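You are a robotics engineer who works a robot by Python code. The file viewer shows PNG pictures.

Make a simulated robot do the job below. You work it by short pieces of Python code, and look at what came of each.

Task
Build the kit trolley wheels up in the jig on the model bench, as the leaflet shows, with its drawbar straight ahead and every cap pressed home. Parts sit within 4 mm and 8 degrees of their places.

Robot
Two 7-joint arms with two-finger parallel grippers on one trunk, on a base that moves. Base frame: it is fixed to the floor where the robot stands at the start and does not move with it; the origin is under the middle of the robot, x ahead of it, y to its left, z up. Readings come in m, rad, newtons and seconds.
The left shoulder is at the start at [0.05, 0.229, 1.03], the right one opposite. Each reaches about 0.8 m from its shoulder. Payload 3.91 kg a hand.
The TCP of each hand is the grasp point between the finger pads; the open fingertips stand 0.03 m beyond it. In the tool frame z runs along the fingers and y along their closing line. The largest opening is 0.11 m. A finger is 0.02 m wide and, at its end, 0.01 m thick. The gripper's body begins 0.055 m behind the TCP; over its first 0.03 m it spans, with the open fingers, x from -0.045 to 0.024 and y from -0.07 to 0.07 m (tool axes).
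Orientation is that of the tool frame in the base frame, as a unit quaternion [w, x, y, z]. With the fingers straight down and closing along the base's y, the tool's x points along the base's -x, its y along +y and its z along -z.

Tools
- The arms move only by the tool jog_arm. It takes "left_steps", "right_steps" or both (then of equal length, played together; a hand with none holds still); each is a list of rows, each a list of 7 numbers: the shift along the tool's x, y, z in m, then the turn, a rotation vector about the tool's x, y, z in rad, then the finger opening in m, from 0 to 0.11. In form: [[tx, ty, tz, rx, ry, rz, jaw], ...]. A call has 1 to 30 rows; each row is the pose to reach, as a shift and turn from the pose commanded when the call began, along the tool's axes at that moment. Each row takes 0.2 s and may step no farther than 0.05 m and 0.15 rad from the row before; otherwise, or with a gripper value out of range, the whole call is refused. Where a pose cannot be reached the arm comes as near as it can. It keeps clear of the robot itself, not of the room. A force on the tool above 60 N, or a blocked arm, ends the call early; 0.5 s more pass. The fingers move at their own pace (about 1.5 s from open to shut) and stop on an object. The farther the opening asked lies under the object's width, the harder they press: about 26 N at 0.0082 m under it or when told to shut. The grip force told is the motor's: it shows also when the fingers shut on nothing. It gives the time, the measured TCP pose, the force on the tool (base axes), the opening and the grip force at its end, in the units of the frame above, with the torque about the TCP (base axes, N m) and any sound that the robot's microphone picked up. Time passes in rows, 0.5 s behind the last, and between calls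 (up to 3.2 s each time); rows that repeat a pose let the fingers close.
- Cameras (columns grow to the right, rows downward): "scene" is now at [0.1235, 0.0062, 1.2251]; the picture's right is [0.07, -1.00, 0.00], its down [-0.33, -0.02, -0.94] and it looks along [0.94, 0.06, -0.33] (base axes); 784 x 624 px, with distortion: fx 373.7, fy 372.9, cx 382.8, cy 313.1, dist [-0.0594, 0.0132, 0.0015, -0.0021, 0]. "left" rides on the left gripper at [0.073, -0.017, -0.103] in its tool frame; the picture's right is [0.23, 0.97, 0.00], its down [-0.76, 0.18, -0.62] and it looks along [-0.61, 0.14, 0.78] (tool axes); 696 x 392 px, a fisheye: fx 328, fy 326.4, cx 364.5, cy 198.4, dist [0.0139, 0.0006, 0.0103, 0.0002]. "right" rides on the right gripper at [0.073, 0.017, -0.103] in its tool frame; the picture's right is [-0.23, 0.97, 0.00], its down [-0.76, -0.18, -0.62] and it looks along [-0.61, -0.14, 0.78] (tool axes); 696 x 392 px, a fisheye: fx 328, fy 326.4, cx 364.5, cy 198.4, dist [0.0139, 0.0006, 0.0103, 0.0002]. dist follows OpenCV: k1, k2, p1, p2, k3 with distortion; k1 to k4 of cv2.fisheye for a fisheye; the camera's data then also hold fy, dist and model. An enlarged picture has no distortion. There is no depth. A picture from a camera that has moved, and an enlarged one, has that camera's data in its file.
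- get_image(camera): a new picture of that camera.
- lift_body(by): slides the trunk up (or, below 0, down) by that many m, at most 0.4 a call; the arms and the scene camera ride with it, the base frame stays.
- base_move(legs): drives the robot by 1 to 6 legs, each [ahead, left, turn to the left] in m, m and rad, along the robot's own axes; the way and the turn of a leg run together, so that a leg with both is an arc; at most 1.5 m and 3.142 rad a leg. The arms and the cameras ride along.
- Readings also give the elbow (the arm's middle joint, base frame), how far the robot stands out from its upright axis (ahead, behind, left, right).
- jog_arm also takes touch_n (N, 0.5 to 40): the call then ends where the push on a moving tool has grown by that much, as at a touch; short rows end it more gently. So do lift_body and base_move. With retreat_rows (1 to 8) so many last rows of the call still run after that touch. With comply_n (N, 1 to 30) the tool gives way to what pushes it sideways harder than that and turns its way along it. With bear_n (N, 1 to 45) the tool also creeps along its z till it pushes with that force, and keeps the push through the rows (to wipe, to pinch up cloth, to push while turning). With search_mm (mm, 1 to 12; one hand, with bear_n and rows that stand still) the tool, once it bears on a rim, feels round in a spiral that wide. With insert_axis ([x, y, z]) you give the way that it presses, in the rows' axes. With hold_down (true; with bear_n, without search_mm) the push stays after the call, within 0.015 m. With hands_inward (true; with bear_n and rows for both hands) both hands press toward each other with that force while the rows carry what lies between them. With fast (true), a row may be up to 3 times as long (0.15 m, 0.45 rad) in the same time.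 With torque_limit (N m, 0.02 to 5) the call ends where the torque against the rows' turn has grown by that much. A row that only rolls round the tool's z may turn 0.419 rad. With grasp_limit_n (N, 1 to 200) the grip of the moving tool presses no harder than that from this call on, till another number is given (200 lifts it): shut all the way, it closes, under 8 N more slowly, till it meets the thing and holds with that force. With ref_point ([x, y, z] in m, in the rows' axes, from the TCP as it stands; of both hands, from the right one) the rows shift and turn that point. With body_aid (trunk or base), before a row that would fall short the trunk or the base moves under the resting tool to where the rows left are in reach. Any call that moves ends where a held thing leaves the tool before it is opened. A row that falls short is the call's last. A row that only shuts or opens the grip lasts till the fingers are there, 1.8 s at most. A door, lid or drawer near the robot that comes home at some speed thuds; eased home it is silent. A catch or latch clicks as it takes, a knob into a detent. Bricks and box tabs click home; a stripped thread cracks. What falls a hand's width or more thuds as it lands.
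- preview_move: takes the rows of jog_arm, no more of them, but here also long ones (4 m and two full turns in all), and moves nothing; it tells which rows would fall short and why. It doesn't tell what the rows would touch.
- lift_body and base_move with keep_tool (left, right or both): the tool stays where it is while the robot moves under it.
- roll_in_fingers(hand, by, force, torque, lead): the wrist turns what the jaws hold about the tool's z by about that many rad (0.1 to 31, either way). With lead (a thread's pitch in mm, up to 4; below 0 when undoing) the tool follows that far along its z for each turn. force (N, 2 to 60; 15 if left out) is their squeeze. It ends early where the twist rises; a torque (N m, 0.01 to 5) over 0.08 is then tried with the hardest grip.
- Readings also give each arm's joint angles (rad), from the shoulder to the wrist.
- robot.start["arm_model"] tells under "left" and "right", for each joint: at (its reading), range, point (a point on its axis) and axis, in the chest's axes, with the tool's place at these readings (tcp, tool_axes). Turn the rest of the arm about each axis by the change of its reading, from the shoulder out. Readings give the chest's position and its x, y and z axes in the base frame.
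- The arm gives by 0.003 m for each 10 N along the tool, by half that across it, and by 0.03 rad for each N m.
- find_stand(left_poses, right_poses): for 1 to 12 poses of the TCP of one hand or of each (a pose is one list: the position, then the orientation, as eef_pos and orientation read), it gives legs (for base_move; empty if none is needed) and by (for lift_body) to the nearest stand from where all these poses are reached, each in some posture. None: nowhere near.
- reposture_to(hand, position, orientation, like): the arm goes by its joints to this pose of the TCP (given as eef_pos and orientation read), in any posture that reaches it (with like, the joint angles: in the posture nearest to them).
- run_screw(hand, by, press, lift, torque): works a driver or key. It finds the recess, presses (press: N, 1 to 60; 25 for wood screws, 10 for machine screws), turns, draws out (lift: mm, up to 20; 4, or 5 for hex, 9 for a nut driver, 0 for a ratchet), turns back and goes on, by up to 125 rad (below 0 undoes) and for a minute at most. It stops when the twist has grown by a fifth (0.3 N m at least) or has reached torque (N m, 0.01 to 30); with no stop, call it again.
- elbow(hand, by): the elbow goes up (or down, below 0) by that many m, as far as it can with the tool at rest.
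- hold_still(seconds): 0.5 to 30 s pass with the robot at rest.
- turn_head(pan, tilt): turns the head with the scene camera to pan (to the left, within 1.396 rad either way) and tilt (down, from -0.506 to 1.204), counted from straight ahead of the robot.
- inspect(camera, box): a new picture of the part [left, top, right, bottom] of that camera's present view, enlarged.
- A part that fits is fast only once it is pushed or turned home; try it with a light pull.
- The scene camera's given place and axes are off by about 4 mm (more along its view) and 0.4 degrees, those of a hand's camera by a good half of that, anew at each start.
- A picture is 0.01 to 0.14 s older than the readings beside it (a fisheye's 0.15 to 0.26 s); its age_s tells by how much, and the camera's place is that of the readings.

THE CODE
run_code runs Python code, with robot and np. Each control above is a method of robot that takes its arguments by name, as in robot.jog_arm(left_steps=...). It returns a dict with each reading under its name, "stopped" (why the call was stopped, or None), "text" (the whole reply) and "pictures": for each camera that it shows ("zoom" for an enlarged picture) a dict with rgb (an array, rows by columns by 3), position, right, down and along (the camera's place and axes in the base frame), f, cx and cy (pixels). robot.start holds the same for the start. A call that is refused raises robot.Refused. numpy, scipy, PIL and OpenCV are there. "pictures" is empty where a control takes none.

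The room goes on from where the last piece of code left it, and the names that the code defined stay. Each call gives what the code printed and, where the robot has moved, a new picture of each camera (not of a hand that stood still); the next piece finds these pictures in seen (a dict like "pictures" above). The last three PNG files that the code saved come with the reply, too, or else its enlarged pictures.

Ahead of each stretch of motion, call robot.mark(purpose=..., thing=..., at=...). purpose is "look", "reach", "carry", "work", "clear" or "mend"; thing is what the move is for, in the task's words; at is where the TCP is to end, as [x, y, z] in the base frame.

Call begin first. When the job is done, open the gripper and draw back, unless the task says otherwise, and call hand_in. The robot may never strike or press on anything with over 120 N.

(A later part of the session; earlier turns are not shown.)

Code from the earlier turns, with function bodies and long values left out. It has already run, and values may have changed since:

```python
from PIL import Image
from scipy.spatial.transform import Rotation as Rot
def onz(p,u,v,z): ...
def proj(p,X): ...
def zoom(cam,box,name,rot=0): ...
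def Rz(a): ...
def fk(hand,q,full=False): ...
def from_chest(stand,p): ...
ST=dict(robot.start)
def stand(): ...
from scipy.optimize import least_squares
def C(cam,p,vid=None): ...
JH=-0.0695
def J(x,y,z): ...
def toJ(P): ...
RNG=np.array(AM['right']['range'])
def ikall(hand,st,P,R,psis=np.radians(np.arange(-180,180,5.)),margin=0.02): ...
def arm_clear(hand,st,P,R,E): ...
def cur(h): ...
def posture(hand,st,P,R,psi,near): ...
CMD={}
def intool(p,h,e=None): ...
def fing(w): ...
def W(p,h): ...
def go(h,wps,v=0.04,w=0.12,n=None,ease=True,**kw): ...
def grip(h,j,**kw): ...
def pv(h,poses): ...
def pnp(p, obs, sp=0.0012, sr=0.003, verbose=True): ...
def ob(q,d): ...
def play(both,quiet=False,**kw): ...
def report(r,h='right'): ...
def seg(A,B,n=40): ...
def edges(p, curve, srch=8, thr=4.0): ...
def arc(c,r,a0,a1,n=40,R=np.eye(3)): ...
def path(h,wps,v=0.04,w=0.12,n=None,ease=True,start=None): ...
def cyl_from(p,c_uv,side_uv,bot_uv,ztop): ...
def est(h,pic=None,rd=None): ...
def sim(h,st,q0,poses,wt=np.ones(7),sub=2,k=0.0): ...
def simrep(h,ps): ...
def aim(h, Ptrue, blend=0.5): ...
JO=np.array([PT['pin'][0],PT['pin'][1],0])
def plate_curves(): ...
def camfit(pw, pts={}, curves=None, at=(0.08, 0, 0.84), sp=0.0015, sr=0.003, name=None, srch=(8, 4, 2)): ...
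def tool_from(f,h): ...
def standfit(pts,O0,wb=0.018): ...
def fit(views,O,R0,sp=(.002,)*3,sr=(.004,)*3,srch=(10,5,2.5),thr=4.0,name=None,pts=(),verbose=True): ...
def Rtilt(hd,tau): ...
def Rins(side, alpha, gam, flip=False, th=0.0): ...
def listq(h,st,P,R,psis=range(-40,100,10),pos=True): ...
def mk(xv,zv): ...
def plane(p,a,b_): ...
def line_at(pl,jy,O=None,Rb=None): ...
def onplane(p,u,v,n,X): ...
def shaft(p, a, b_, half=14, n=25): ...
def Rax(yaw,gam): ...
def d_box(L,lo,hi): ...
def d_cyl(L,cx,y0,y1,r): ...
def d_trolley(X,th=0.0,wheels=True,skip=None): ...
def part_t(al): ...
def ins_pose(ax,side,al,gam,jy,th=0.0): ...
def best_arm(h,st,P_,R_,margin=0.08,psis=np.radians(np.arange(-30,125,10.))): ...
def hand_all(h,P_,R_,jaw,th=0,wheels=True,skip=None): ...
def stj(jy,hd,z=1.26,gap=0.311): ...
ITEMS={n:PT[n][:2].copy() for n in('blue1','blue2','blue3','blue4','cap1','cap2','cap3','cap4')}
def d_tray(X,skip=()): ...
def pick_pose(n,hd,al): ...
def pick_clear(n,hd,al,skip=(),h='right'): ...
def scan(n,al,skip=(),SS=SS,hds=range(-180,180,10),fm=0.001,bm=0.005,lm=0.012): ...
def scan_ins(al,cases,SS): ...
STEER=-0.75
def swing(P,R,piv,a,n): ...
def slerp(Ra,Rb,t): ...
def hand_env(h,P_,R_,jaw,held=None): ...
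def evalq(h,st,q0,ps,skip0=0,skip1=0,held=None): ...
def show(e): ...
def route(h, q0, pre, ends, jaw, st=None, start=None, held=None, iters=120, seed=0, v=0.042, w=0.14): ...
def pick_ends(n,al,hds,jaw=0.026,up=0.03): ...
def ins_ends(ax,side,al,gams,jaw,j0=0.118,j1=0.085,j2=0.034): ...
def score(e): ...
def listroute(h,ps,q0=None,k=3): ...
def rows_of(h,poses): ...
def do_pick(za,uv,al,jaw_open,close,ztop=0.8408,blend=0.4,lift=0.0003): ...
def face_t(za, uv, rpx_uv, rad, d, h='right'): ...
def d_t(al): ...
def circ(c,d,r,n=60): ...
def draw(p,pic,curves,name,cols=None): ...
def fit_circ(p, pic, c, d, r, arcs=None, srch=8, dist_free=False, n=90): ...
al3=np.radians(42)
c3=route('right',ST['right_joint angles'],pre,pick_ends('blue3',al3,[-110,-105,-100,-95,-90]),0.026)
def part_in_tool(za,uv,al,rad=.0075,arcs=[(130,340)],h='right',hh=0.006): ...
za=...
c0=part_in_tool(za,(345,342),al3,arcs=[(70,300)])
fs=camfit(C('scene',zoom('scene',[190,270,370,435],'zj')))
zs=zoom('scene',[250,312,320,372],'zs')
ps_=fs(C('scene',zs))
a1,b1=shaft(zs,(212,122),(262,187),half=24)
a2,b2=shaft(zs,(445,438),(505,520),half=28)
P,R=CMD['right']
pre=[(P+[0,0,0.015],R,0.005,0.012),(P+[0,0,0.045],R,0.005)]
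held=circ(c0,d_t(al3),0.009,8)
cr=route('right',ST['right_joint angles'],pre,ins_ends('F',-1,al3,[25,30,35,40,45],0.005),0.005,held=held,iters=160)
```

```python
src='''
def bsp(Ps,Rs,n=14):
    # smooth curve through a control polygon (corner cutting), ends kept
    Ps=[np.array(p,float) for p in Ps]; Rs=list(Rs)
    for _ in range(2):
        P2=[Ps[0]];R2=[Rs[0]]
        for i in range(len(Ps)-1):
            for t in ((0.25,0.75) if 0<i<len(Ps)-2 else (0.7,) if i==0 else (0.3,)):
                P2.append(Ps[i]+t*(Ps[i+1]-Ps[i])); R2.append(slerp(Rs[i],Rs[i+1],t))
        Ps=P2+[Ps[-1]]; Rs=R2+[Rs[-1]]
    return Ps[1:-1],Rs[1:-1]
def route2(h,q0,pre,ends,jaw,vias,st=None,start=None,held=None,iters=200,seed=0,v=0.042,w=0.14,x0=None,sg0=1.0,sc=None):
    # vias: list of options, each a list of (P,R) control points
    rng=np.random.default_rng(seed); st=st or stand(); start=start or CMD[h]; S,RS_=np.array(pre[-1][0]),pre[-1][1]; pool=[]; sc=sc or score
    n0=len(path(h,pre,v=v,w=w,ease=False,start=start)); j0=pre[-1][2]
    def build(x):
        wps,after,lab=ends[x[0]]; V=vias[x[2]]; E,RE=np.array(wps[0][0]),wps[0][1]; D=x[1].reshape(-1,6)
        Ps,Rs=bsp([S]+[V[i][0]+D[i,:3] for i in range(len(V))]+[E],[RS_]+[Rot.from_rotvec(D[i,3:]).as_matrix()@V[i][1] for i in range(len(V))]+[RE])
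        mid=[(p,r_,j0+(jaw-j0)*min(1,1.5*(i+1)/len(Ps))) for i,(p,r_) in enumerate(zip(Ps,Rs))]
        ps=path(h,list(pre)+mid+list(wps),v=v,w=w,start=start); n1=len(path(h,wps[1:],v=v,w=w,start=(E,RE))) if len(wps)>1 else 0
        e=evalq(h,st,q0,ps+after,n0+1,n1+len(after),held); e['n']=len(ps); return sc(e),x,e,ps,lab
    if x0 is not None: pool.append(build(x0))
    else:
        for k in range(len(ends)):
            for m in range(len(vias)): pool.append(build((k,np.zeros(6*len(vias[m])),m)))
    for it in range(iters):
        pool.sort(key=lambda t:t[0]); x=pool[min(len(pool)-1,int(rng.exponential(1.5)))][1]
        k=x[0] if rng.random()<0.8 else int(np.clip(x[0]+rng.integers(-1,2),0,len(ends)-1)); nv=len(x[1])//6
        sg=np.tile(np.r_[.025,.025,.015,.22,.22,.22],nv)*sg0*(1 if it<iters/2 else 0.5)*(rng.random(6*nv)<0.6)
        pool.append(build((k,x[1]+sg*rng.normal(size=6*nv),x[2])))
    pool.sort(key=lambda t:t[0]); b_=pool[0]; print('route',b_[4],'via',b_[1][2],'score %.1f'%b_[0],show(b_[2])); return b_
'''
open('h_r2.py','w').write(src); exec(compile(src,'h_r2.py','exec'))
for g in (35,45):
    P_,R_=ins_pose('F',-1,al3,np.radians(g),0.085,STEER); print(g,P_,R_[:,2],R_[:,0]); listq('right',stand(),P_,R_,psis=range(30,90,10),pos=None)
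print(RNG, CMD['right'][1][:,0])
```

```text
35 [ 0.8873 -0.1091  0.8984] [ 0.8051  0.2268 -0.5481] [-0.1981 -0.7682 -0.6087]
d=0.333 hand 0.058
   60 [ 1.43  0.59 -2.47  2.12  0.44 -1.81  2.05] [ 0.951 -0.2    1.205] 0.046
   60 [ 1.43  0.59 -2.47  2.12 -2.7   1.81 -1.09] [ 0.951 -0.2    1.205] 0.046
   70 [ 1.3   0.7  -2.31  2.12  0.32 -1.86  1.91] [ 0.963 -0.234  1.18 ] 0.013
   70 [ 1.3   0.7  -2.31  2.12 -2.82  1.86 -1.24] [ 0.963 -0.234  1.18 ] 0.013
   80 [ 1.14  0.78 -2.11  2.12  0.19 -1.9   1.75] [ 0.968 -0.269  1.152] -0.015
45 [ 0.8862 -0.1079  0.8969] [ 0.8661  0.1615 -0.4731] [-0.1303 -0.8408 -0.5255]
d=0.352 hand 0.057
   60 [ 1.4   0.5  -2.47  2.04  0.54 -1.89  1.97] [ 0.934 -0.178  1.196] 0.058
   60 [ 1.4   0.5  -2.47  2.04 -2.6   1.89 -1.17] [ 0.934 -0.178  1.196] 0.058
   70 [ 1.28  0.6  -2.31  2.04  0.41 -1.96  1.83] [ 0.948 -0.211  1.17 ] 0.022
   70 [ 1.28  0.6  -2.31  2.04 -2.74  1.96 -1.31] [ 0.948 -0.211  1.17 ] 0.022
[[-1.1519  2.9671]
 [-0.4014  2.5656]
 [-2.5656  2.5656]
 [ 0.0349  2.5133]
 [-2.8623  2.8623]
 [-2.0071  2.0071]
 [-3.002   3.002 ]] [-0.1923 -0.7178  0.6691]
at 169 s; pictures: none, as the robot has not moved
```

```python
import time
Rr=ins_pose('R',-1,al3,0.0,0.1)[1]; Re_=ins_pose('F',-1,al3,np.radians(40),0.1,STEER)[1]
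V1=[(np.array([1.15,-0.25,0.93]),slerp(R,Rr,0.65)),(J(0.08,-0.08,0.95),slerp(Rr,Re_,0.3)),(J(-0.06,-0.09,0.93),slerp(Rr,Re_,0.85))]
V2=[(np.array([1.13,-0.19,0.94]),slerp(R,Re_,0.5)),(J(-0.03,-0.08,0.94),slerp(R,Re_,0.85))]
t0=time.time()
cr=route2('right',ST['right_joint angles'],pre,ins_ends('F',-1,al3,[35,40,45],0.005,j0=0.105),0.005,[V1,V2],held=held,iters=160); print(time.time()-t0)
listroute('right',cr[3],k=2)
```

```text
route ('F', -1, 35) via 1 score 1077.6 n=27 arm=-0.048 armend=0.033 env=0.032 err=0.176 jm=0.0 jmend=0.0 dq=0.4 psi=157.649 q=[-0.332  0.376  0.283  2.164 -2.862  1.132  3.002] q4=1.24 q6=1.088
95.82380509376526
0 [ 1.092 -0.472  0.865] z [-0.17 -0.65 -0.74] q [ 1.14  1.52 -2.06  1.34 -1.65  1.36  2.83] psi 45 arm 0.057 env 0.005
2 [ 1.095 -0.453  0.906] z [-0.16 -0.65 -0.74] q [ 1.23  1.59 -1.98  1.44 -1.72  1.52  2.85] psi 54 arm 0.068 env 0.030
4 [ 1.108 -0.373  0.914] z [-0.13 -0.65 -0.75] q [ 1.28  1.43 -1.93  1.37 -1.7   1.62  2.94] psi 61 arm 0.071 env 0.054
6 [ 1.113 -0.293  0.924] z [-0.07 -0.65 -0.76] q [ 1.15  1.26 -1.66  1.28 -1.77  1.75  3.  ] psi 71 arm 0.062 env 0.062
8 [ 1.089 -0.22   0.936] z [ 0.02 -0.66 -0.75] q [ 0.81  1.07 -1.03  1.3  -2.1   2.01  3.  ] psi 95 arm 0.012 env 0.064
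10 [ 1.017 -0.19   0.949] z [ 0.17 -0.65 -0.74] q [ 0.84  1.06 -1.12  1.5  -2.11  2.01  3.  ] psi 95 arm -0.006 env 0.044
12 [ 0.937 -0.196  0.957] z [ 0.3  -0.61 -0.74] q [ 0.58  1.12 -0.91  1.85 -2.21  2.01  3.  ] psi 101 arm -0.021 env 0.035
14 [ 0.873 -0.189  0.955] z [ 0.44 -0.44 -0.78] q [-0.1   0.86 -0.34  2.22 -2.81  2.01  3.  ] psi 130 arm -0.048 env 0.038
16 [ 0.855 -0.176  0.946] z [ 0.53 -0.26 -0.81] q [-0.14  0.76 -0.22  2.31 -2.86  2.01  3.  ] psi 137 arm -0.039 env 0.054
18 [ 0.852 -0.162  0.935] z [ 0.61 -0.09 -0.79] q [-0.15  0.68 -0.08  2.38 -2.86  2.01  3.  ] psi 142 arm -0.030 env 0.067
20 [ 0.859 -0.147  0.923] z [ 0.68  0.05 -0.73] q [-0.29  0.58  0.13  2.43 -2.86  1.81  3.  ] psi 149 arm -0.005 env 0.061
22 [ 0.867 -0.133  0.91 ] z [ 0.76  0.17 -0.63] q [-0.49  0.4   0.32  2.43 -2.86  1.4   3.  ] psi 163 arm 0.049 env 0.043
24 [ 0.878 -0.118  0.901] z [ 0.81  0.23 -0.55] q [-0.56  0.27  0.37  2.36 -2.86  1.09  3.  ] psi 171 arm 0.086 env 0.023
26 [ 0.887 -0.109  0.898] z [ 0.81  0.23 -0.55] q [-0.52  0.29  0.35  2.31 -2.86  1.09  3.  ] psi 168 arm 0.075 env 0.011
26 [ 0.887 -0.109  0.898] z [ 0.81  0.23 -0.55] q [-0.52  0.29  0.35  2.31 -2.86  1.09  3.  ] psi 168 arm 0.075 env 0.011
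at 169 s; pictures: none, as the robot has not moved
```

```python
pp=c3[3]
V1=[(pp[10][0]+[0,0,0.01],pp[10][1]),(np.array([1.10,-0.14,0.95]),pp[5][1]),(J(-0.02,-0.085,0.94),slerp(Rr,Re_,0.8))]
V2=[(pp[10][0]+[0,0,0.01],pp[10][1]),(np.array([1.10,-0.14,0.95]),slerp(pp[6][1],Re_,0.3)),(J(-0.02,-0.085,0.94),slerp(pp[6][1],Re_,0.8))]
t0=time.time()
cr=route2('right',ST['right_joint angles'],pre,ins_ends('F',-1,al3,[35,40,45],0.005,j0=0.105),0.005,[V1,V2],held=held,iters=200); print(time.time()-t0)
listroute('right',cr[3],k=2)
```

```text
route ('F', -1, 45) via 0 score 117.4 n=34 arm=0.045 armend=0.084 env=-0.006 err=0.0 jm=0.0 jmend=0.0 dq=0.432 psi=48.721 q=[ 1.519  0.451 -2.566  1.931  0.612 -1.705  1.943] q4=1.138 q6=1.705
95.2983512878418
0 [ 1.092 -0.472  0.865] z [-0.17 -0.65 -0.74] q [ 1.14  1.52 -2.06  1.34 -1.65  1.36  2.83] psi 45 arm 0.057 env 0.005
2 [ 1.094 -0.465  0.908] z [-0.22 -0.63 -0.74] q [ 1.22  1.61 -1.98  1.4  -1.67  1.52  2.75] psi 53 arm 0.071 env 0.036
4 [ 1.102 -0.429  0.925] z [-0.39 -0.49 -0.78] q [ 1.27  1.56 -1.94  1.24 -1.44  1.61  2.54] psi 57 arm 0.087 env 0.047
6 [ 1.111 -0.392  0.934] z [-0.45 -0.24 -0.86] q [ 1.31  1.57 -1.9   1.17 -1.24  1.56  2.5 ] psi 60 arm 0.095 env 0.070
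8 [ 1.12  -0.357  0.941] z [-0.45  0.03 -0.89] q [ 1.33  1.6  -1.88  1.14 -1.04  1.46  2.49] psi 62 arm 0.099 env 0.069
10 [ 1.129 -0.323  0.948] z [-0.39  0.29 -0.87] q [ 1.34  1.63 -1.9   1.15 -0.82  1.31  2.48] psi 62 arm 0.100 env 0.079
12 [ 1.138 -0.291  0.954] z [-0.29  0.52 -0.8 ] q [ 1.35  1.67 -1.94  1.2  -0.59  1.12  2.43] psi 60 arm 0.097 env 0.086
14 [ 1.146 -0.253  0.959] z [-0.15  0.71 -0.69] q [ 1.38  1.69 -2.01  1.28 -0.31  0.89  2.33] psi 58 arm 0.089 env 0.095
16 [ 1.151 -0.207  0.962] z [ 0.04  0.83 -0.55] q [ 1.45  1.68 -2.14  1.41  0.05  0.61  2.11] psi 57 arm 0.075 env 0.079
18 [ 1.14  -0.133  0.953] z [ 0.25  0.78 -0.57] q [ 1.56  1.58 -2.23  1.6   0.45  0.12  1.82] psi 61 arm 0.057 env 0.040
20 [ 1.119 -0.095  0.937] z [ 0.27  0.6  -0.75] q [ 1.91  1.38 -2.57  1.65  1.01 -0.23  1.38] psi 59 arm 0.051 env 0.019
22 [ 1.091 -0.071  0.923] z [ 0.3   0.38 -0.88] q [ 1.88  1.17 -2.56  1.67  1.06 -0.52  1.45] psi 55 arm 0.045 env 0.004
24 [ 1.047 -0.062  0.911] z [ 0.39  0.18 -0.9 ] q [ 1.84  0.97 -2.56  1.73  0.99 -0.79  1.6 ] psi 51 arm 0.051 env 0.033
26 [ 0.993 -0.072  0.905] z [ 0.56  0.09 -0.82] q [ 1.77  0.81 -2.57  1.89  0.81 -1.11  1.81] psi 50 arm 0.057 env 0.000
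28 [ 0.937 -0.093  0.902] z [ 0.72  0.09 -0.68] q [ 1.66  0.64 -2.57  2.03  0.68 -1.46  1.98] psi 50 arm 0.069 env -0.006
30 [ 0.881 -0.117  0.901] z [ 0.85  0.15 -0.51] q [ 1.49  0.43 -2.57  2.09  0.65 -1.82  2.11] psi 53 arm 0.083 env 0.021
32 [ 0.883 -0.111  0.898] z [ 0.87  0.16 -0.47] q [ 1.46  0.41 -2.57  2.05  0.64 -1.84  2.08] psi 53 arm 0.084 env 0.015
33 [ 0.886 -0.108  0.897] z [ 0.87  0.16 -0.47] q [ 1.47  0.41 -2.57  2.04  0.63 -1.83  2.07] psi 53 arm 0.084 env 0.011
at 169 s; pictures: none, as the robot has not moved
```

```python
st=stand()
def fkw(h,st,q):
    p,r_=fk(h,q); return from_chest(st,p),Rz(st[2])@r_
q0=np.array(ST['right_joint angles']); print(fkw('right',st,q0),cur('right'))
```

```text
(array([ 1.093 , -0.4714,  0.8601]), array([[-0.1894, -0.9662, -0.175 ],
       [-0.7186,  0.2578, -0.6459],
       [ 0.6692,  0.0035, -0.7431]])) (array([ 1.0915, -0.472 ,  0.86  ]), array([[-0.1872, -0.9668, -0.174 ],
       [-0.7192,  0.2555, -0.6461],
       [ 0.6691,  0.0042, -0.7432]]))
at 169 s; pictures: none, as the robot has not moved
```

```python
src='''
from scipy.optimize import minimize
def fkw(h,st,q,full=False):
    p,r_,pts,_=fk(h,q,True)
    return (from_chest(st,p),Rz(st[2])@r_,from_chest(st,pts[3])) if full else (from_chest(st,p),Rz(st[2])@r_)
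def jcurve(qs,n):
    from scipy.special import comb
    t=np.linspace(0,1,n)[:,None]; m=len(qs)-1
    return sum(comb(m,i)*t**i*(1-t)**(m-i)*np.array(q)[None] for i,q in enumerate(qs))
def jroute(h,st,qa,qb,jaw,held=None,env0=0.03,arm0=0.05,n=22,nc=2,x0=None,nfev=25):
    qa,qb=np.array(qa),np.array(qb); base=[qa+(qb-qa)*(i+1)/(nc+1) for i in range(nc)]
    ends=[]
    for q in (qa,qb):
        P_,R_,E=fkw(h,st,q,True); ends.append((hand_env(h,P_,R_,jaw,held),arm_clear(h,st,P_,R_,E)))
    t=np.linspace(0,1,n)
    envw=np.minimum(env0,np.minimum(ends[0][0]+0.15*t,ends[1][0]+0.15*(1-t))); armw=np.minimum(arm0,np.minimum(ends[0][1]+0.05*t,ends[1][1]+0.05*(1-t)))
    def res(x,ret=False):
        Q=jcurve([qa]+[b+d for b,d in zip(base,x.reshape(nc,7))]+[qb],n); F=[fkw(h,st,q,True) for q in Q]
        env=np.array([hand_env(h,p,r_,jaw,held) for p,r_,E in F]); arm=np.array([arm_clear(h,st,p,r_,E) for p,r_,E in F])
        if ret: return Q,F,env,arm
        jm=np.minimum(Q-RNG[:,0],RNG[:,1]-Q)[1:-1]; Pw=np.array([f[0] for f in F])
        return np.r_[150*np.maximum(0,envw-env),150*np.maximum(0,armw-arm),5*np.maximum(0,0.1-jm).ravel(),np.diff(Q,axis=0).ravel()*1.5,np.diff(Pw,axis=0).ravel()*8]
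    f_=least_squares(res,np.zeros(7*nc) if x0 is None else x0,diff_step=None,x_scale=0.3,max_nfev=nfev)
    Q,F,env,arm=res(f_.x,True); print('jroute cost %.2f env %.3f arm %.3f len %.2f'%(f_.cost,env[1:-1].min(),arm.min(),np.linalg.norm(np.diff([f[0] for f in F],axis=0),axis=1).sum()))
    return Q,F,f_.x,f_.cost
def jplan(h,q0,pre,end,jaw,psis=(50,60),near=None,held=None,st=None,start=None,v=0.042,w=0.14,x0=None,**kw):
    # retreat, a curve in joint space, approach
    st=st or stand(); start=start or CMD[h]; wps,after,lab=end
    p0=path(h,pre,v=v,w=w,ease=False,start=start); qa=sim(h,st,q0,p0)[-1,:7]; best=None
    for psi in psis:
        Q,E,PS,d=ikall(h,st,np.array(wps[0][0]),wps[0][1],psis=np.radians([psi]))
        if not len(Q): continue
        qb=Q[np.abs(Q-(qa if near is None else near)).sum(1).argmin()]
        Qc,F,x,c=jroute(h,st,qa,qb,jaw,held,x0=x0,**kw); j0=pre[-1][2]
        mid=[(f[0],f[1],j0+(jaw-j0)*min(1,1.5*(i+1)/len(F))) for i,f in enumerate(F[1:-1])]
        ps=path(h,list(pre)+mid+list(wps),v=v,w=w,start=start); n1=len(path(h,wps[1:],v=v,w=w,start=wps[0][:2])) if len(wps)>1 else 0
        e=evalq(h,st,q0,ps+after,len(p0)+1,n1+len(after),held); e['n']=len(ps); s=score(e); print('  ',lab,psi,'score %.1f'%s,show(e))
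        if best is None or s<best[0]: best=(s,x,e,ps,lab)
    return best
'''
open('h_j.py','w').write(src); exec(compile(src,'h_j.py','exec'))
t0=time.time()
cands=[jplan('right',q0,pre,e_,0.005,psis=(60,),near=np.array([1.43,0.59,-2.47,2.12,0.44,-1.81,2.05]),held=held) for e_ in ins_ends('F',-1,al3,[35,45],0.005,j0=0.10)]; print(time.time()-t0)
cands=[c_ for c_ in cands if c_]; cands.sort(key=lambda t:t[0]); cr=cands[0]; listroute('right',cr[3],k=2)
```

```text
jroute cost 2.70 env 0.029 arm 0.050 len 0.93
   ('F', -1, 35) 60 score 112.3 n=32 arm=0.022 armend=0.07 env=0.025 err=0.0 jm=0.0 jmend=0.0 dq=0.71 psi=49.512 q=[ 1.554  0.541 -2.566  2.004  0.514 -1.617  2.035] q4=1.339 q6=1.617
jroute cost 2.52 env 0.030 arm 0.050 len 0.85
   ('F', -1, 45) 60 score 97.7 n=31 arm=0.029 armend=0.084 env=0.025 err=0.0 jm=0.0 jmend=0.0 dq=0.589 psi=48.721 q=[ 1.519  0.451 -2.566  1.931  0.612 -1.705  1.943] q4=1.339 q6=1.705
50.26923155784607
0 [ 1.092 -0.472  0.865] z [-0.17 -0.65 -0.74] q [ 1.14  1.52 -2.06  1.34 -1.65  1.36  2.83] psi 44 arm 0.057 env 0.005
2 [ 1.089 -0.456  0.901] z [-0.2  -0.6  -0.77] q [ 1.23  1.62 -1.98  1.44 -1.67  1.48  2.81] psi 54 arm 0.068 env 0.025
4 [ 1.075 -0.383  0.895] z [-0.29 -0.38 -0.88] q [ 1.27  1.58 -1.95  1.44 -1.46  1.4   2.76] psi 58 arm 0.072 env 0.031
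6 [ 1.059 -0.304  0.9  ] z [-0.35 -0.15 -0.92] q [ 1.3   1.54 -1.91  1.46 -1.28  1.3   2.71] psi 63 arm 0.075 env 0.035
8 [ 1.041 -0.227  0.915] z [-0.39  0.06 -0.92] q [ 1.33  1.49 -1.87  1.5  -1.13  1.19  2.67] psi 67 arm 0.075 env 0.034
10 [ 1.015 -0.154  0.937] z [-0.42  0.25 -0.87] q [ 1.35  1.44 -1.83  1.56 -1.02  1.06  2.65] psi 71 arm 0.070 env 0.041
12 [ 0.981 -0.085  0.961] z [-0.43  0.41 -0.8 ] q [ 1.36  1.38 -1.79  1.64 -0.95  0.89  2.65] psi 74 arm 0.055 env 0.030
14 [ 0.934 -0.023  0.982] z [-0.42  0.56 -0.71] q [ 1.35  1.31 -1.77  1.75 -0.95  0.66  2.72] psi 77 arm 0.037 env 0.066
16 [0.873 0.028 0.988] z [-0.35  0.69 -0.63] q [ 1.65  1.15 -2.18  1.89 -1.08  0.21  3.  ] psi 69 arm 0.036 env 0.085
18 [0.819 0.039 0.956] z [-0.13  0.75 -0.65] q [ 1.82  0.79 -2.56  2.06 -0.21 -0.48  2.43] psi 52 arm 0.070 env 0.080
20 [0.811 0.013 0.921] z [ 0.12  0.68 -0.72] q [ 1.72  0.65 -2.57  2.13  0.04 -0.89  2.32] psi 51 arm 0.081 env 0.052
22 [ 0.821 -0.023  0.898] z [ 0.36  0.56 -0.75] q [ 1.64  0.55 -2.57  2.15  0.23 -1.19  2.25] psi 51 arm 0.086 env 0.045
24 [ 0.839 -0.06   0.887] z [ 0.57  0.42 -0.71] q [ 1.57  0.48 -2.57  2.15  0.4  -1.45  2.2 ] psi 52 arm 0.089 env 0.033
26 [ 0.859 -0.093  0.891] z [ 0.74  0.28 -0.61] q [ 1.51  0.43 -2.57  2.12  0.54 -1.68  2.15] psi 53 arm 0.089 env 0.026
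28 [ 0.877 -0.116  0.9  ] z [ 0.87  0.16 -0.47] q [ 1.46  0.4  -2.57  2.08  0.65 -1.87  2.1 ] psi 54 arm 0.085 env 0.023
30 [ 0.886 -0.108  0.897] z [ 0.87  0.16 -0.47] q [ 1.47  0.41 -2.57  2.04  0.63 -1.83  2.07] psi 53 arm 0.084 env 0.011
30 [ 0.886 -0.108  0.897] z [ 0.87  0.16 -0.47] q [ 1.47  0.41 -2.57  2.04  0.63 -1.83  2.07] psi 53 arm 0.084 env 0.011
at 169 s; pictures: none, as the robot has not moved
```

```python
def jline(h,st,qa,qb,jaw,held=None,n=21,show_=True):
    out=[]
    for t in np.linspace(0,1,n):
        q=np.array(qa)*(1-t)+np.array(qb)*t; P_,R_,E=fkw(h,st,q,True); out.append(np.r_[P_,hand_env(h,P_,R_,jaw,held),arm_clear(h,st,P_,R_,E)])
    out=np.array(out); A,B=out[0,:3],out[-1,:3]; u=(B-A)/np.linalg.norm(B-A); dev=np.linalg.norm((out[:,:3]-A)-((out[:,:3]-A)@u)[:,None]*u,axis=1).max()
    if show_: print(np.round(out,3))
    return out[1:-1,3].min(),out[:,4].min(),dev,min(A[2],B[2])-out[:,2].min(),np.linalg.norm(np.diff(out[:,:3],axis=0),axis=1).sum()
o=sim('right',st,q0,cr[3])
for g in (35,45):
  for psi in (55,60):
    wps=ins_ends('F',-1,al3,[g],0.005,j0=0.10)[0][0]
    qb=posture('right',st,wps[0][0],wps[0][1],psi,np.array([1.43,0.59,-2.47,2.12,0.44,-1.81,2.05]))
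    if qb is None: continue
    print(g,psi,np.round(qb,2))
    for i in (2,4,6,8,10): print('   ',i,np.round(jline('right',st,o[i,:7],qb,0.005,held,show_=False),3))
jline('right',st,o[2,:7],qb,0.005,held)
```

```text
35 60 [ 1.43  0.56 -2.5   2.16  0.47 -1.84  2.11]
    2 [-0.037 -0.048  0.089  0.074  0.653]
    4 [-0.027 -0.039  0.091  0.045  0.589]
    6 [-0.014 -0.031  0.108  0.036  0.531]
    8 [-0.01  -0.021  0.131  0.036  0.481]
    10 [-0.002 -0.011  0.16   0.032  0.438]
45 60 [ 1.4   0.47 -2.49  2.09  0.58 -1.92  2.03]
    2 [-0.04  -0.046  0.094  0.076  0.669]
    4 [-0.019 -0.035  0.103  0.048  0.607]
    6 [-0.017 -0.028  0.119  0.049  0.549]
    8 [-0.015 -0.018  0.14   0.047  0.5  ]
    10 [-0.01  -0.01   0.167  0.043  0.459]
[[ 1.089 -0.456  0.901  0.025  0.068]
 [ 1.072 -0.398  0.87   0.007  0.059]
 [ 1.051 -0.339  0.848 -0.018  0.05 ]
 [ 1.026 -0.282  0.833 -0.033  0.039]
 [ 1.001 -0.227  0.826 -0.04   0.028]
 [ 0.976 -0.177  0.825 -0.04   0.014]
 [ 0.954 -0.132  0.828 -0.036 -0.004]
 [ 0.934 -0.092  0.833 -0.028 -0.02 ]
 [ 0.917 -0.059  0.839 -0.021 -0.032]
 [ 0.904 -0.033  0.844 -0.014 -0.041]
 [ 0.895 -0.013  0.848 -0.013 -0.046]
 [ 0.887 -0.     0.849 -0.007 -0.04 ]
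 [ 0.882  0.006  0.849 -0.007 -0.029]
 [ 0.879  0.005  0.847 -0.009 -0.017]
 [ 0.877 -0.002  0.845 -0.011 -0.006]
 [ 0.875 -0.014  0.844 -0.012  0.005]
 [ 0.875 -0.032  0.846 -0.011  0.016]
 [ 0.875 -0.052  0.851 -0.005  0.028]
 [ 0.875 -0.075  0.862  0.006  0.04 ]
 [ 0.875 -0.097  0.878  0.016  0.053]
 [ 0.875 -0.118  0.901  0.026  0.065]]
at 169 s; pictures: none, as the robot has not moved
```

```python
src='''
def nullv(h,q):
    p,r_,pts,axs=fk(h,q,True); Jm=np.vstack([np.cross(axs,p-pts).T,0.3*axs.T]); return np.linalg.svd(Jm)[2][-1]
def jroute(h,st,qa,qb,jaw,held=None,env0=0.032,arm0=0.055,n=20,nc=2,x0=None,nfev=30,tail=None,q6min=0.35,jm0=0.12):
    qa,qb=np.array(qa),np.array(qb); base=[qa+(qb-qa)*(i+1)/(nc+1) for i in range(nc+1)]
    ends=[]
    for q in (qa,qb):
        P_,R_,E=fkw(h,st,q,True); ends.append((hand_env(h,P_,R_,jaw,held),arm_clear(h,st,P_,R_,E)))
    PE,RE=P_,R_; t=np.linspace(0,1,n); same=qa[5]*qb[5]>0
    envw=np.minimum(env0,np.minimum(ends[0][0]+0.15*t,ends[1][0]+0.15*(1-t))); armw=np.minimum(arm0,ends[0][1]+0.05*t)
    def res(x,ret=False):
        Q=jcurve([qa]+[b+d for b,d in zip(base,x.reshape(nc+1,7))],n); F=[fkw(h,st,q,True) for q in Q]
        env=np.array([hand_env(h,p,r_,jaw,held) for p,r_,E in F]); arm=np.array([arm_clear(h,st,p,r_,E) for p,r_,E in F])
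        if ret: return Q,F,env,arm
        jm=np.minimum(Q-RNG[:,0],RNG[:,1]-Q)[1:]; Pw=np.array([f[0] for f in F]); dQ=np.diff(Q,axis=0)
        N=np.array([nullv(h,q) for q in (Q[1:]+Q[:-1])/2]); ns=(N*(N*dQ).sum(1)[:,None]).ravel()
        return np.r_[150*np.maximum(0,envw-env),100*np.maximum(0,armw-arm),4*np.maximum(0,jm0-jm).ravel(),dQ.ravel()*1.5,np.diff(Pw,axis=0).ravel()*10,ns*25,300*(F[-1][0]-PE),60*Rot.from_matrix(F[-1][1]@RE.T).as_rotvec(),(3*np.maximum(0,q6min-np.abs(Q[:,5])) if same else [])]
    f_=least_squares(res,np.zeros(7*(nc+1)) if x0 is None else x0,x_scale=0.3,max_nfev=nfev)
    Q,F,env,arm=res(f_.x,True); print('jroute cost %.2f env %.3f arm %.3f len %.2f'%(f_.cost,env[1:-1].min(),arm.min(),np.linalg.norm(np.diff([f[0] for f in F],axis=0),axis=1).sum()),'qend',np.round(Q[-1],2))
    return Q,F,f_.x,f_.cost
'''
open('h_j2.py','w').write(src); exec(compile(src,'h_j2.py','exec'))
t0=time.time(); cands=[]
for near in (np.array([1.43,0.59,-2.47,2.12,-2.7,1.81,-1.09]),np.array([1.43,0.59,-2.47,2.12,0.44,-1.81,2.05])):
    cands.append(jplan('right',q0,pre,ins_ends('F',-1,al3,[42],0.005,j0=0.10)[0],0.005,psis=(60,),near=near,held=held)); print(time.time()-t0)
    listroute('right',cands[-1][3],k=2)
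```

```text
jroute cost 2.04 env 0.032 arm 0.055 len 0.51 qend [ 1.43  0.47 -2.51  2.11 -2.58  1.89 -1.07]
   ('F', -1, 42) 60 score 61.0 n=48 arm=0.052 armend=0.069 env=0.03 err=0.0 jm=0.053 jmend=0.053 dq=0.126 psi=52.586 q=[ 1.497  0.519 -2.513  1.954 -2.597  1.707 -1.215] q4=1.339 q6=1.707
47.43628811836243
0 [ 1.092 -0.472  0.865] z [-0.17 -0.65 -0.74] q [ 1.14  1.52 -2.06  1.34 -1.65  1.36  2.83] psi 45 arm 0.057 env 0.005
2 [ 1.093 -0.463  0.908] z [-0.18 -0.64 -0.75] q [ 1.23  1.62 -1.98  1.45 -1.71  1.51  2.76] psi 54 arm 0.068 env 0.034
4 [ 1.094 -0.427  0.923] z [-0.19 -0.61 -0.77] q [ 1.27  1.6  -1.93  1.47 -1.69  1.58  2.52] psi 60 arm 0.074 env 0.046
6 [ 1.09  -0.394  0.936] z [-0.18 -0.58 -0.79] q [ 1.31  1.58 -1.89  1.5  -1.68  1.64  2.3 ] psi 64 arm 0.078 env 0.061
8 [ 1.084 -0.363  0.948] z [-0.16 -0.57 -0.81] q [ 1.34  1.55 -1.85  1.54 -1.67  1.68  2.09] psi 68 arm 0.079 env 0.056
10 [ 1.076 -0.335  0.959] z [-0.14 -0.56 -0.82] q [ 1.37  1.53 -1.83  1.59 -1.68  1.72  1.89] psi 71 arm 0.078 env 0.053
12 [ 1.066 -0.31   0.969] z [-0.1  -0.55 -0.83] q [ 1.4   1.5  -1.81  1.64 -1.68  1.75  1.69] psi 74 arm 0.074 env 0.053
14 [ 1.055 -0.286  0.978] z [-0.06 -0.54 -0.84] q [ 1.42  1.47 -1.79  1.7  -1.7   1.77  1.49] psi 76 arm 0.067 env 0.051
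16 [ 1.043 -0.265  0.985] z [-0.01 -0.53 -0.85] q [ 1.44  1.43 -1.78  1.75 -1.71  1.8   1.3 ] psi 78 arm 0.061 env 0.040
18 [ 1.03  -0.246  0.992] z [ 0.05 -0.53 -0.85] q [ 1.45  1.39 -1.78  1.81 -1.73  1.82  1.12] psi 79 arm 0.057 env 0.033
20 [ 1.016 -0.228  0.996] z [ 0.11 -0.52 -0.85] q [ 1.46  1.35 -1.78  1.87 -1.76  1.83  0.93] psi 80 arm 0.055 env 0.031
22 [ 1.002 -0.212  1.   ] z [ 0.17 -0.5  -0.85] q [ 1.47  1.31 -1.78  1.92 -1.79  1.85  0.75] psi 81 arm 0.054 env 0.033
24 [ 0.987 -0.198  1.002] z [ 0.24 -0.48 -0.84] q [ 1.48  1.26 -1.79  1.98 -1.83  1.86  0.57] psi 81 arm 0.055 env 0.037
26 [ 0.972 -0.185  1.002] z [ 0.31 -0.45 -0.84] q [ 1.49  1.21 -1.81  2.03 -1.87  1.87  0.39] psi 81 arm 0.056 env 0.046
28 [ 0.957 -0.174  1.   ] z [ 0.38 -0.42 -0.82] q [ 1.49  1.16 -1.83  2.07 -1.91  1.88  0.22] psi 81 arm 0.056 env 0.051
30 [ 0.942 -0.164  0.996] z [ 0.45 -0.38 -0.81] q [ 1.49  1.1  -1.87  2.11 -1.97  1.88  0.04] psi 81 arm 0.057 env 0.056
32 [ 0.928 -0.155  0.991] z [ 0.51 -0.34 -0.79] q [ 1.49  1.04 -1.91  2.15 -2.02  1.89 -0.13] psi 80 arm 0.056 env 0.063
34 [ 0.914 -0.147  0.983] z [ 0.58 -0.28 -0.77] q [ 1.49  0.97 -1.97  2.18 -2.09  1.89 -0.3 ] psi 79 arm 0.055 env 0.068
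36 [ 0.901 -0.141  0.972] z [ 0.64 -0.22 -0.74] q [ 1.48  0.89 -2.03  2.2  -2.16  1.9  -0.46] psi 77 arm 0.054 env 0.072
38 [ 0.89  -0.135  0.959] z [ 0.7  -0.15 -0.7 ] q [ 1.48  0.81 -2.11  2.2  -2.24  1.9  -0.62] psi 75 arm 0.053 env 0.057
40 [ 0.881 -0.131  0.944] z [ 0.75 -0.08 -0.65] q [ 1.46  0.72 -2.21  2.2  -2.33  1.9  -0.77] psi 72 arm 0.053 env 0.043
42 [ 0.876 -0.126  0.926] z [ 0.8   0.02 -0.6 ] q [ 1.45  0.62 -2.33  2.17 -2.43  1.9  -0.91] psi 68 arm 0.056 env 0.033
44 [ 0.875 -0.121  0.908] z [ 0.84  0.13 -0.52] q [ 1.43  0.52 -2.45  2.13 -2.54  1.9  -1.03] psi 62 arm 0.062 env 0.028
46 [ 0.884 -0.111  0.898] z [ 0.85  0.18 -0.5 ] q [ 1.43  0.49 -2.51  2.08 -2.59  1.86 -1.1 ] psi 58 arm 0.065 env 0.015
47 [ 0.886 -0.108  0.897] z [ 0.85  0.18 -0.5 ] q [ 1.44  0.49 -2.51  2.07 -2.59  1.85 -1.1 ] psi 57 arm 0.065 env 0.011
jroute cost 4.45 env 0.032 arm 0.054 len 0.95 qend [ 1.4   0.5  -2.48  2.11  0.53 -1.91  2.04]
   ('F', -1, 42) 60 score 79.1 n=39 arm=0.055 armend=0.071 env=0.013 err=0.0 jm=0.042 jmend=0.042 dq=0.303 psi=51.867 q=[ 1.504  0.511 -2.523  1.954  0.553 -1.702  1.935] q4=1.339 q6=1.702
83.5940203666687
0 [ 1.092 -0.472  0.865] z [-0.17 -0.65 -0.74] q [ 1.14  1.52 -2.06  1.34 -1.65  1.36  2.83] psi 45 arm 0.057 env 0.005
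2 [ 1.086 -0.466  0.902] z [-0.22 -0.61 -0.76] q [ 1.22  1.63 -1.99  1.43 -1.65  1.48  2.81] psi 53 arm 0.068 env 0.031
4 [ 1.057 -0.441  0.896] z [-0.42 -0.43 -0.8 ] q [ 1.23  1.63 -2.    1.39 -1.38  1.45  2.75] psi 52 arm 0.071 env 0.033
6 [ 1.041 -0.4    0.896] z [-0.54 -0.19 -0.82] q [ 1.25  1.63 -2.01  1.37 -1.12  1.4   2.7 ] psi 52 arm 0.074 env 0.033
8 [ 1.035 -0.349  0.904] z [-0.59  0.07 -0.8 ] q [ 1.27  1.63 -2.02  1.35 -0.87  1.33  2.67] psi 53 arm 0.076 env 0.033
10 [ 1.04  -0.289  0.919] z [-0.57  0.33 -0.75] q [ 1.3   1.63 -2.02  1.36 -0.63  1.22  2.65] psi 55 arm 0.078 env 0.038
12 [ 1.053 -0.224  0.945] z [-0.49  0.57 -0.66] q [ 1.34  1.61 -2.    1.39 -0.41  1.08  2.66] psi 58 arm 0.079 env 0.056
14 [ 1.069 -0.155  0.979] z [-0.36  0.76 -0.54] q [ 1.38  1.59 -1.98  1.45 -0.21  0.88  2.69] psi 62 arm 0.080 env 0.047
16 [ 1.081 -0.086  1.019] z [-0.19  0.88 -0.43] q [ 1.42  1.54 -1.94  1.53 -0.03  0.61  2.73] psi 68 arm 0.079 env 0.055
18 [ 1.073 -0.015  1.058] z [ 0.    0.93 -0.36] q [ 1.46  1.47 -1.88  1.67  0.1   0.23  2.82] psi 74 arm 0.067 env 0.077
20 [1.029 0.045 1.081] z [ 0.21  0.9  -0.39] q [ 1.58  1.33 -1.92  1.87  0.18 -0.31  2.92] psi 78 arm 0.055 env 0.082
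22 [0.964 0.058 1.061] z [ 0.38  0.78 -0.49] q [ 1.6   1.14 -1.96  2.05  0.24 -0.85  2.87] psi 78 arm 0.062 env 0.119
24 [0.923 0.041 1.027] z [ 0.49  0.66 -0.57] q [ 1.58  0.99 -2.03  2.12  0.29 -1.18  2.78] psi 76 arm 0.065 env 0.146
26 [0.9   0.015 0.994] z [ 0.56  0.55 -0.62] q [ 1.56  0.88 -2.11  2.15  0.33 -1.38  2.67] psi 73 arm 0.064 env 0.100
28 [ 0.886 -0.013  0.967] z [ 0.63  0.45 -0.64] q [ 1.54  0.78 -2.19  2.16  0.37 -1.53  2.55] psi 71 arm 0.062 env 0.072
30 [ 0.878 -0.041  0.944] z [ 0.69  0.36 -0.63] q [ 1.52  0.7  -2.27  2.16  0.42 -1.65  2.43] psi 68 arm 0.062 env 0.049
32 [ 0.873 -0.069  0.925] z [ 0.75  0.28 -0.6 ] q [ 1.49  0.61 -2.36  2.15  0.47 -1.75  2.31] psi 65 arm 0.063 env 0.030
34 [ 0.874 -0.095  0.912] z [ 0.8   0.22 -0.55] q [ 1.46  0.54 -2.44  2.13  0.52 -1.82  2.18] psi 62 arm 0.065 env 0.015
36 [ 0.877 -0.117  0.901] z [ 0.85  0.18 -0.5 ] q [ 1.43  0.47 -2.51  2.1   0.57 -1.88  2.07] psi 58 arm 0.067 env 0.023
38 [ 0.886 -0.108  0.897] z [ 0.85  0.18 -0.5 ] q [ 1.44  0.48 -2.52  2.07  0.56 -1.84  2.05] psi 56 arm 0.067 env 0.011
38 [ 0.886 -0.108  0.897] z [ 0.85  0.18 -0.5 ] q [ 1.44  0.48 -2.52  2.07  0.56 -1.84  2.05] psi 56 arm 0.067 env 0.011
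at 169 s; pictures: none, as the robot has not moved
```

```python
cr=cands[0]; ps=cr[3]; pv('right',ps[:22])
Pf,Rf=ins_pose('F',-1,al3,np.radians(42),0.034,STEER)
robot.mark(purpose='carry',thing='blue spacer onto the front axle, right end',at=[float(x) for x in Pf])
r=play({'right':ps[:20]})
o=simrep('right',ps[20:]); pv('right',ps[20:])
```

```text
every row is in reach
right P=[ 1.0212 -0.2361  0.9943] w=0.0140 g=22.1 F=[0.3, -0.2, 0.1] T=[0.05, 0.0, 0.03] q=[ 1.43  1.37 -1.76  1.83 -1.75  1.81  1.03] psi=80 armclr=0.055 zc=1.265 cmd=[ 1.023  -0.2367  0.9943] dP=[-1.8  0.6  0. ] dR=[ 0.003 -0.001  0.001]
sim n=28 end q=[ 1.42  0.49 -2.51  2.05 -2.6   1.84 -1.1 ] psi 57..81 end 57  min arm 0.054 hand 0.028 err 0.0001
every row is in reach
at 173 s; pictures: scene, right
```

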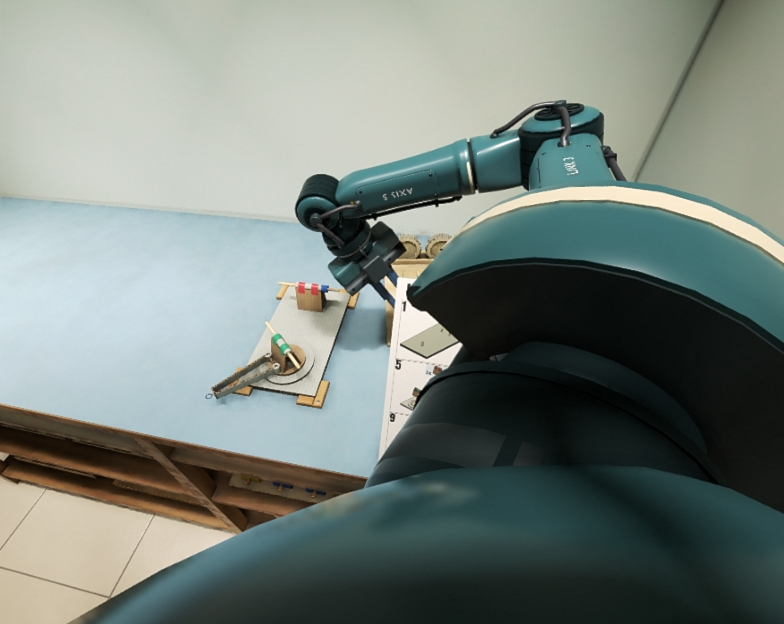

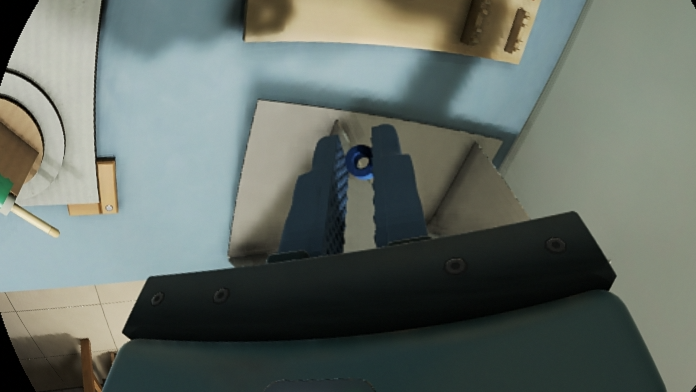

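```python
r=play({'right':ps[20:]})
za=zoom('right',[320,120,404,204],'za')
```

```text
right P=[ 0.8867 -0.1071  0.8992] w=0.0140 g=22.3 F=[0.3, 0.1, 0.0] T=[0.0, 0.01, 0.02] q=[ 1.43  0.49 -2.5   2.05 -2.59  1.84 -1.11] psi=57 armclr=0.067 zc=1.263 cmd=[ 0.8865 -0.1082  0.8974] dP=[0.2 1.1 1.8] dR=[-0.001  0.002 -0.004]
at 179 s; pictures: scene, right, za.png
```

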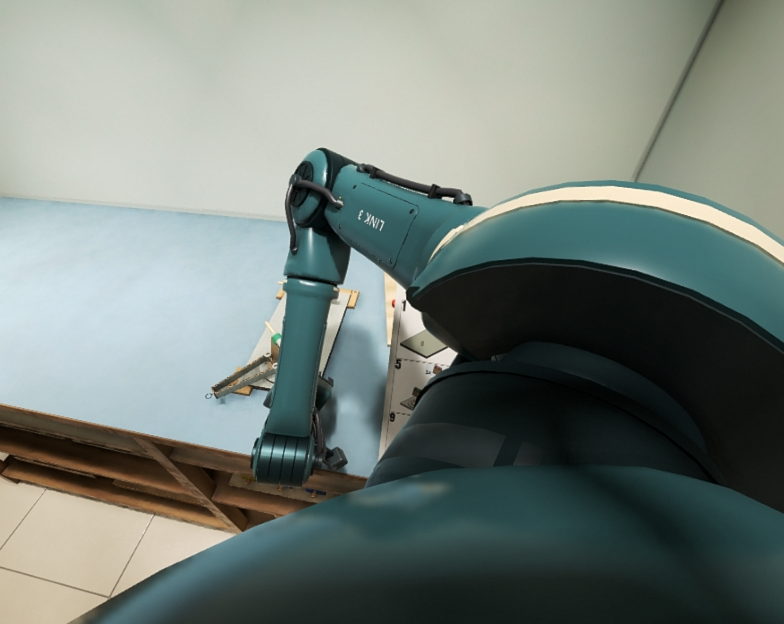

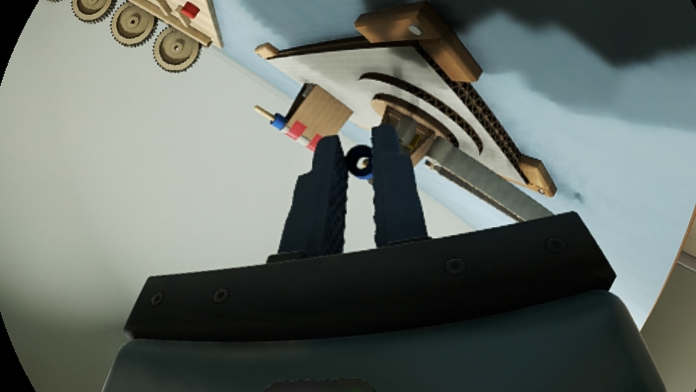

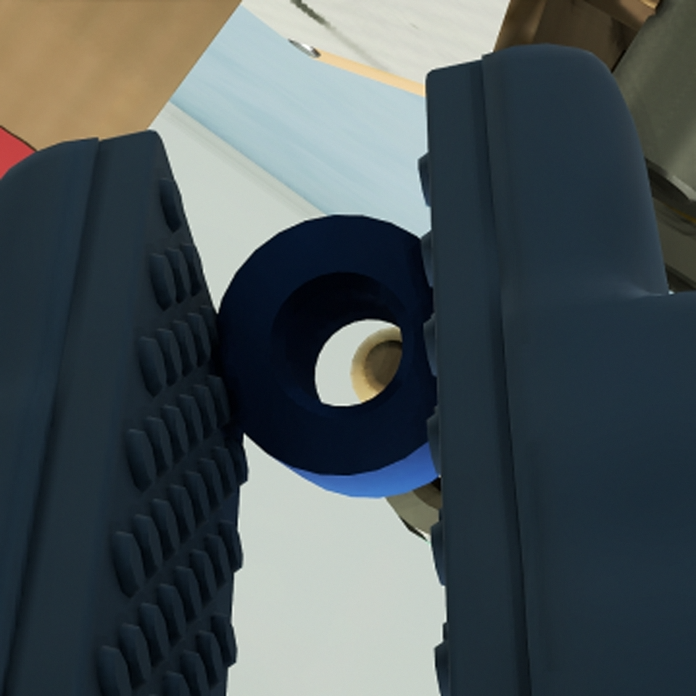

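```python
def bore_offset(za,c0,al,tipuv,gap,arcs=[(100,310)],h='right',r_tip=0.0028,name='o1'):
    pt=intool(za,h); d=d_t(al)
    cn,rn,e=fit_circ(pt,za,c0-0.006*d,d,.0075,[(70,300)])
    cf,rf,e2=fit_circ(pt,za,cn+0.0113*d,d,.0033,[(130,310)])
    Xt=onplane(pt,*tipuv,d,cn+(0.012+gap+0.0015)*d); ct,rt,e3=fit_circ(pt,za,Xt,d,r_tip,arcs,srch=6)
    off=(ct-cf)-((ct-cf)@d)*d
    print('near',cn,'r %.4f'%rn,'axis',(cf-cn)/np.linalg.norm(cf-cn),d,'far r %.4f'%rf,'tip r %.4f'%rt,np.round([e,e2,e3],2),proj(pt,ct))
    draw(pt,za,[circ(cn,d,rn),circ(cf,d,rf),circ(ct,d,rt),circ(ct-off,d,0.0028)],name,[(255,0,255),(0,255,0),(255,255,0),(255,0,0)])
    return off
Pe,Re=est('right',za); RF=Rz(JH+STEER); sc_=(Pe+Re@c0-JO)@RF; print('spacer centre',sc_,(Re@d_t(al3))@RF); gap=-sc_[1]-0.006-0.0672; print('gap',gap)
off=bore_offset(za,c0,al3,(394,371),gap,arcs=[(130,290)]); print('off tool',off*1000,'axle frame',(Re@off)@RF*1000)
zw=zoom('right',[230,0,580,200],'zw'); fw=camfit(W(zw,'right'),name='o2',at=(0.0,0,0.84)); Pt,Rt_=tool_from(fw,'right'); print('by plate',(Pt+Rt_@c0-JO)@RF,(Rt_@d_t(al3))@RF)
```

```text
spacer centre [-0.0005 -0.0829  0.8881] [ 0.0054  1.     -0.0023]
gap 0.0096502153955942
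near [-0.003   0.0006  0.0237] r 0.0075 axis [-0.6674 -0.0079  0.7446] [-0.6691  0.      0.7431] far r 0.0034 tip r 0.0030 [0.27 0.22 0.23] [[394.8321 371.4071]]
off tool [1.4736 0.2215 1.3268] axle frame [ 1.1601 -0.0099 -1.6233]
fit [-1.49 -1.73 -0.54  2.35 -2.23  1.54] n 237 med 0.05 in<1px 230 pts []
by plate [-0.0009 -0.0804  0.8889] [ 0.0069  1.     -0.0055]
at 179 s; pictures: o1.png, zw.png, o2.png
```

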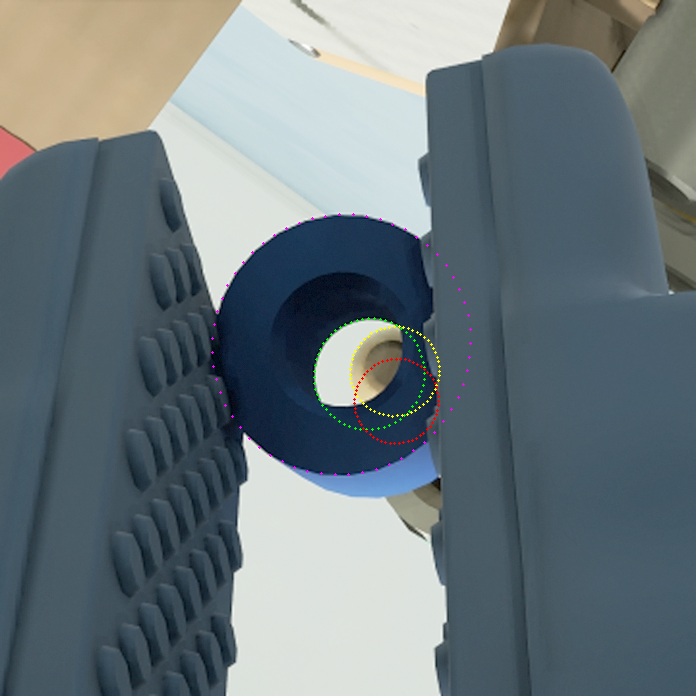

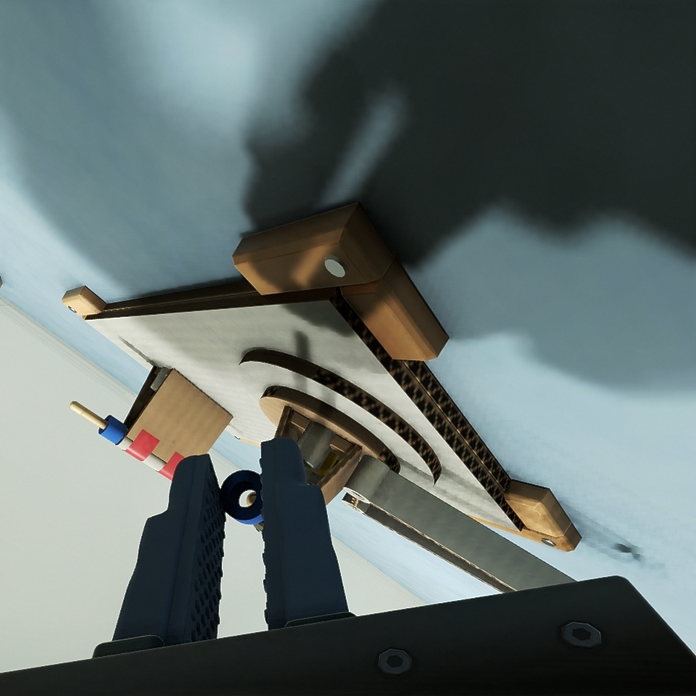

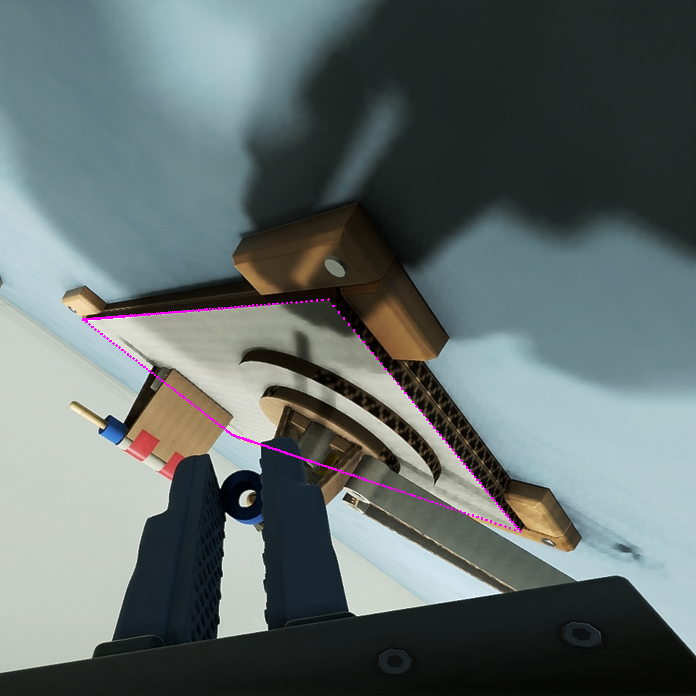

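```python
P,R=CMD['right']
P1=P+RF@np.array([0.0010,0.003,-0.0017]); P2=P1+RF@np.array([0,0.011,0])
r=go('right',[(P1,R,None,0.003),(P2,R,None,0.004)])
def bright(p,name,box=(250,250,450,450),g=0.4):
    Image.fromarray(np.clip(255*(p['rgb']/255.)**g,0,255).astype(np.uint8)).crop(box).resize((800,800),Image.BICUBIC).save(name+'.png')
za=zoom('right',[320,120,404,204],'za'); bright(za,'o1'); zs=zoom('scene',[250,312,320,372],'zs')
```

```text
right P=[ 0.895  -0.0998  0.8957] w=0.0140 g=22.1 F=[0.8, 0.0, 0.2] T=[0.0, 0.0, 0.02] q=[ 1.44  0.5  -2.51  2.01 -2.6   1.8  -1.14] psi=56 armclr=0.066 zc=1.263 cmd=[ 0.8974 -0.0994  0.8957] dP=[-2.4 -0.4  0. ] dR=[-0.001  0.002 -0.004]
at 181 s; pictures: scene, right, za.png, o1.png, zs.png
```

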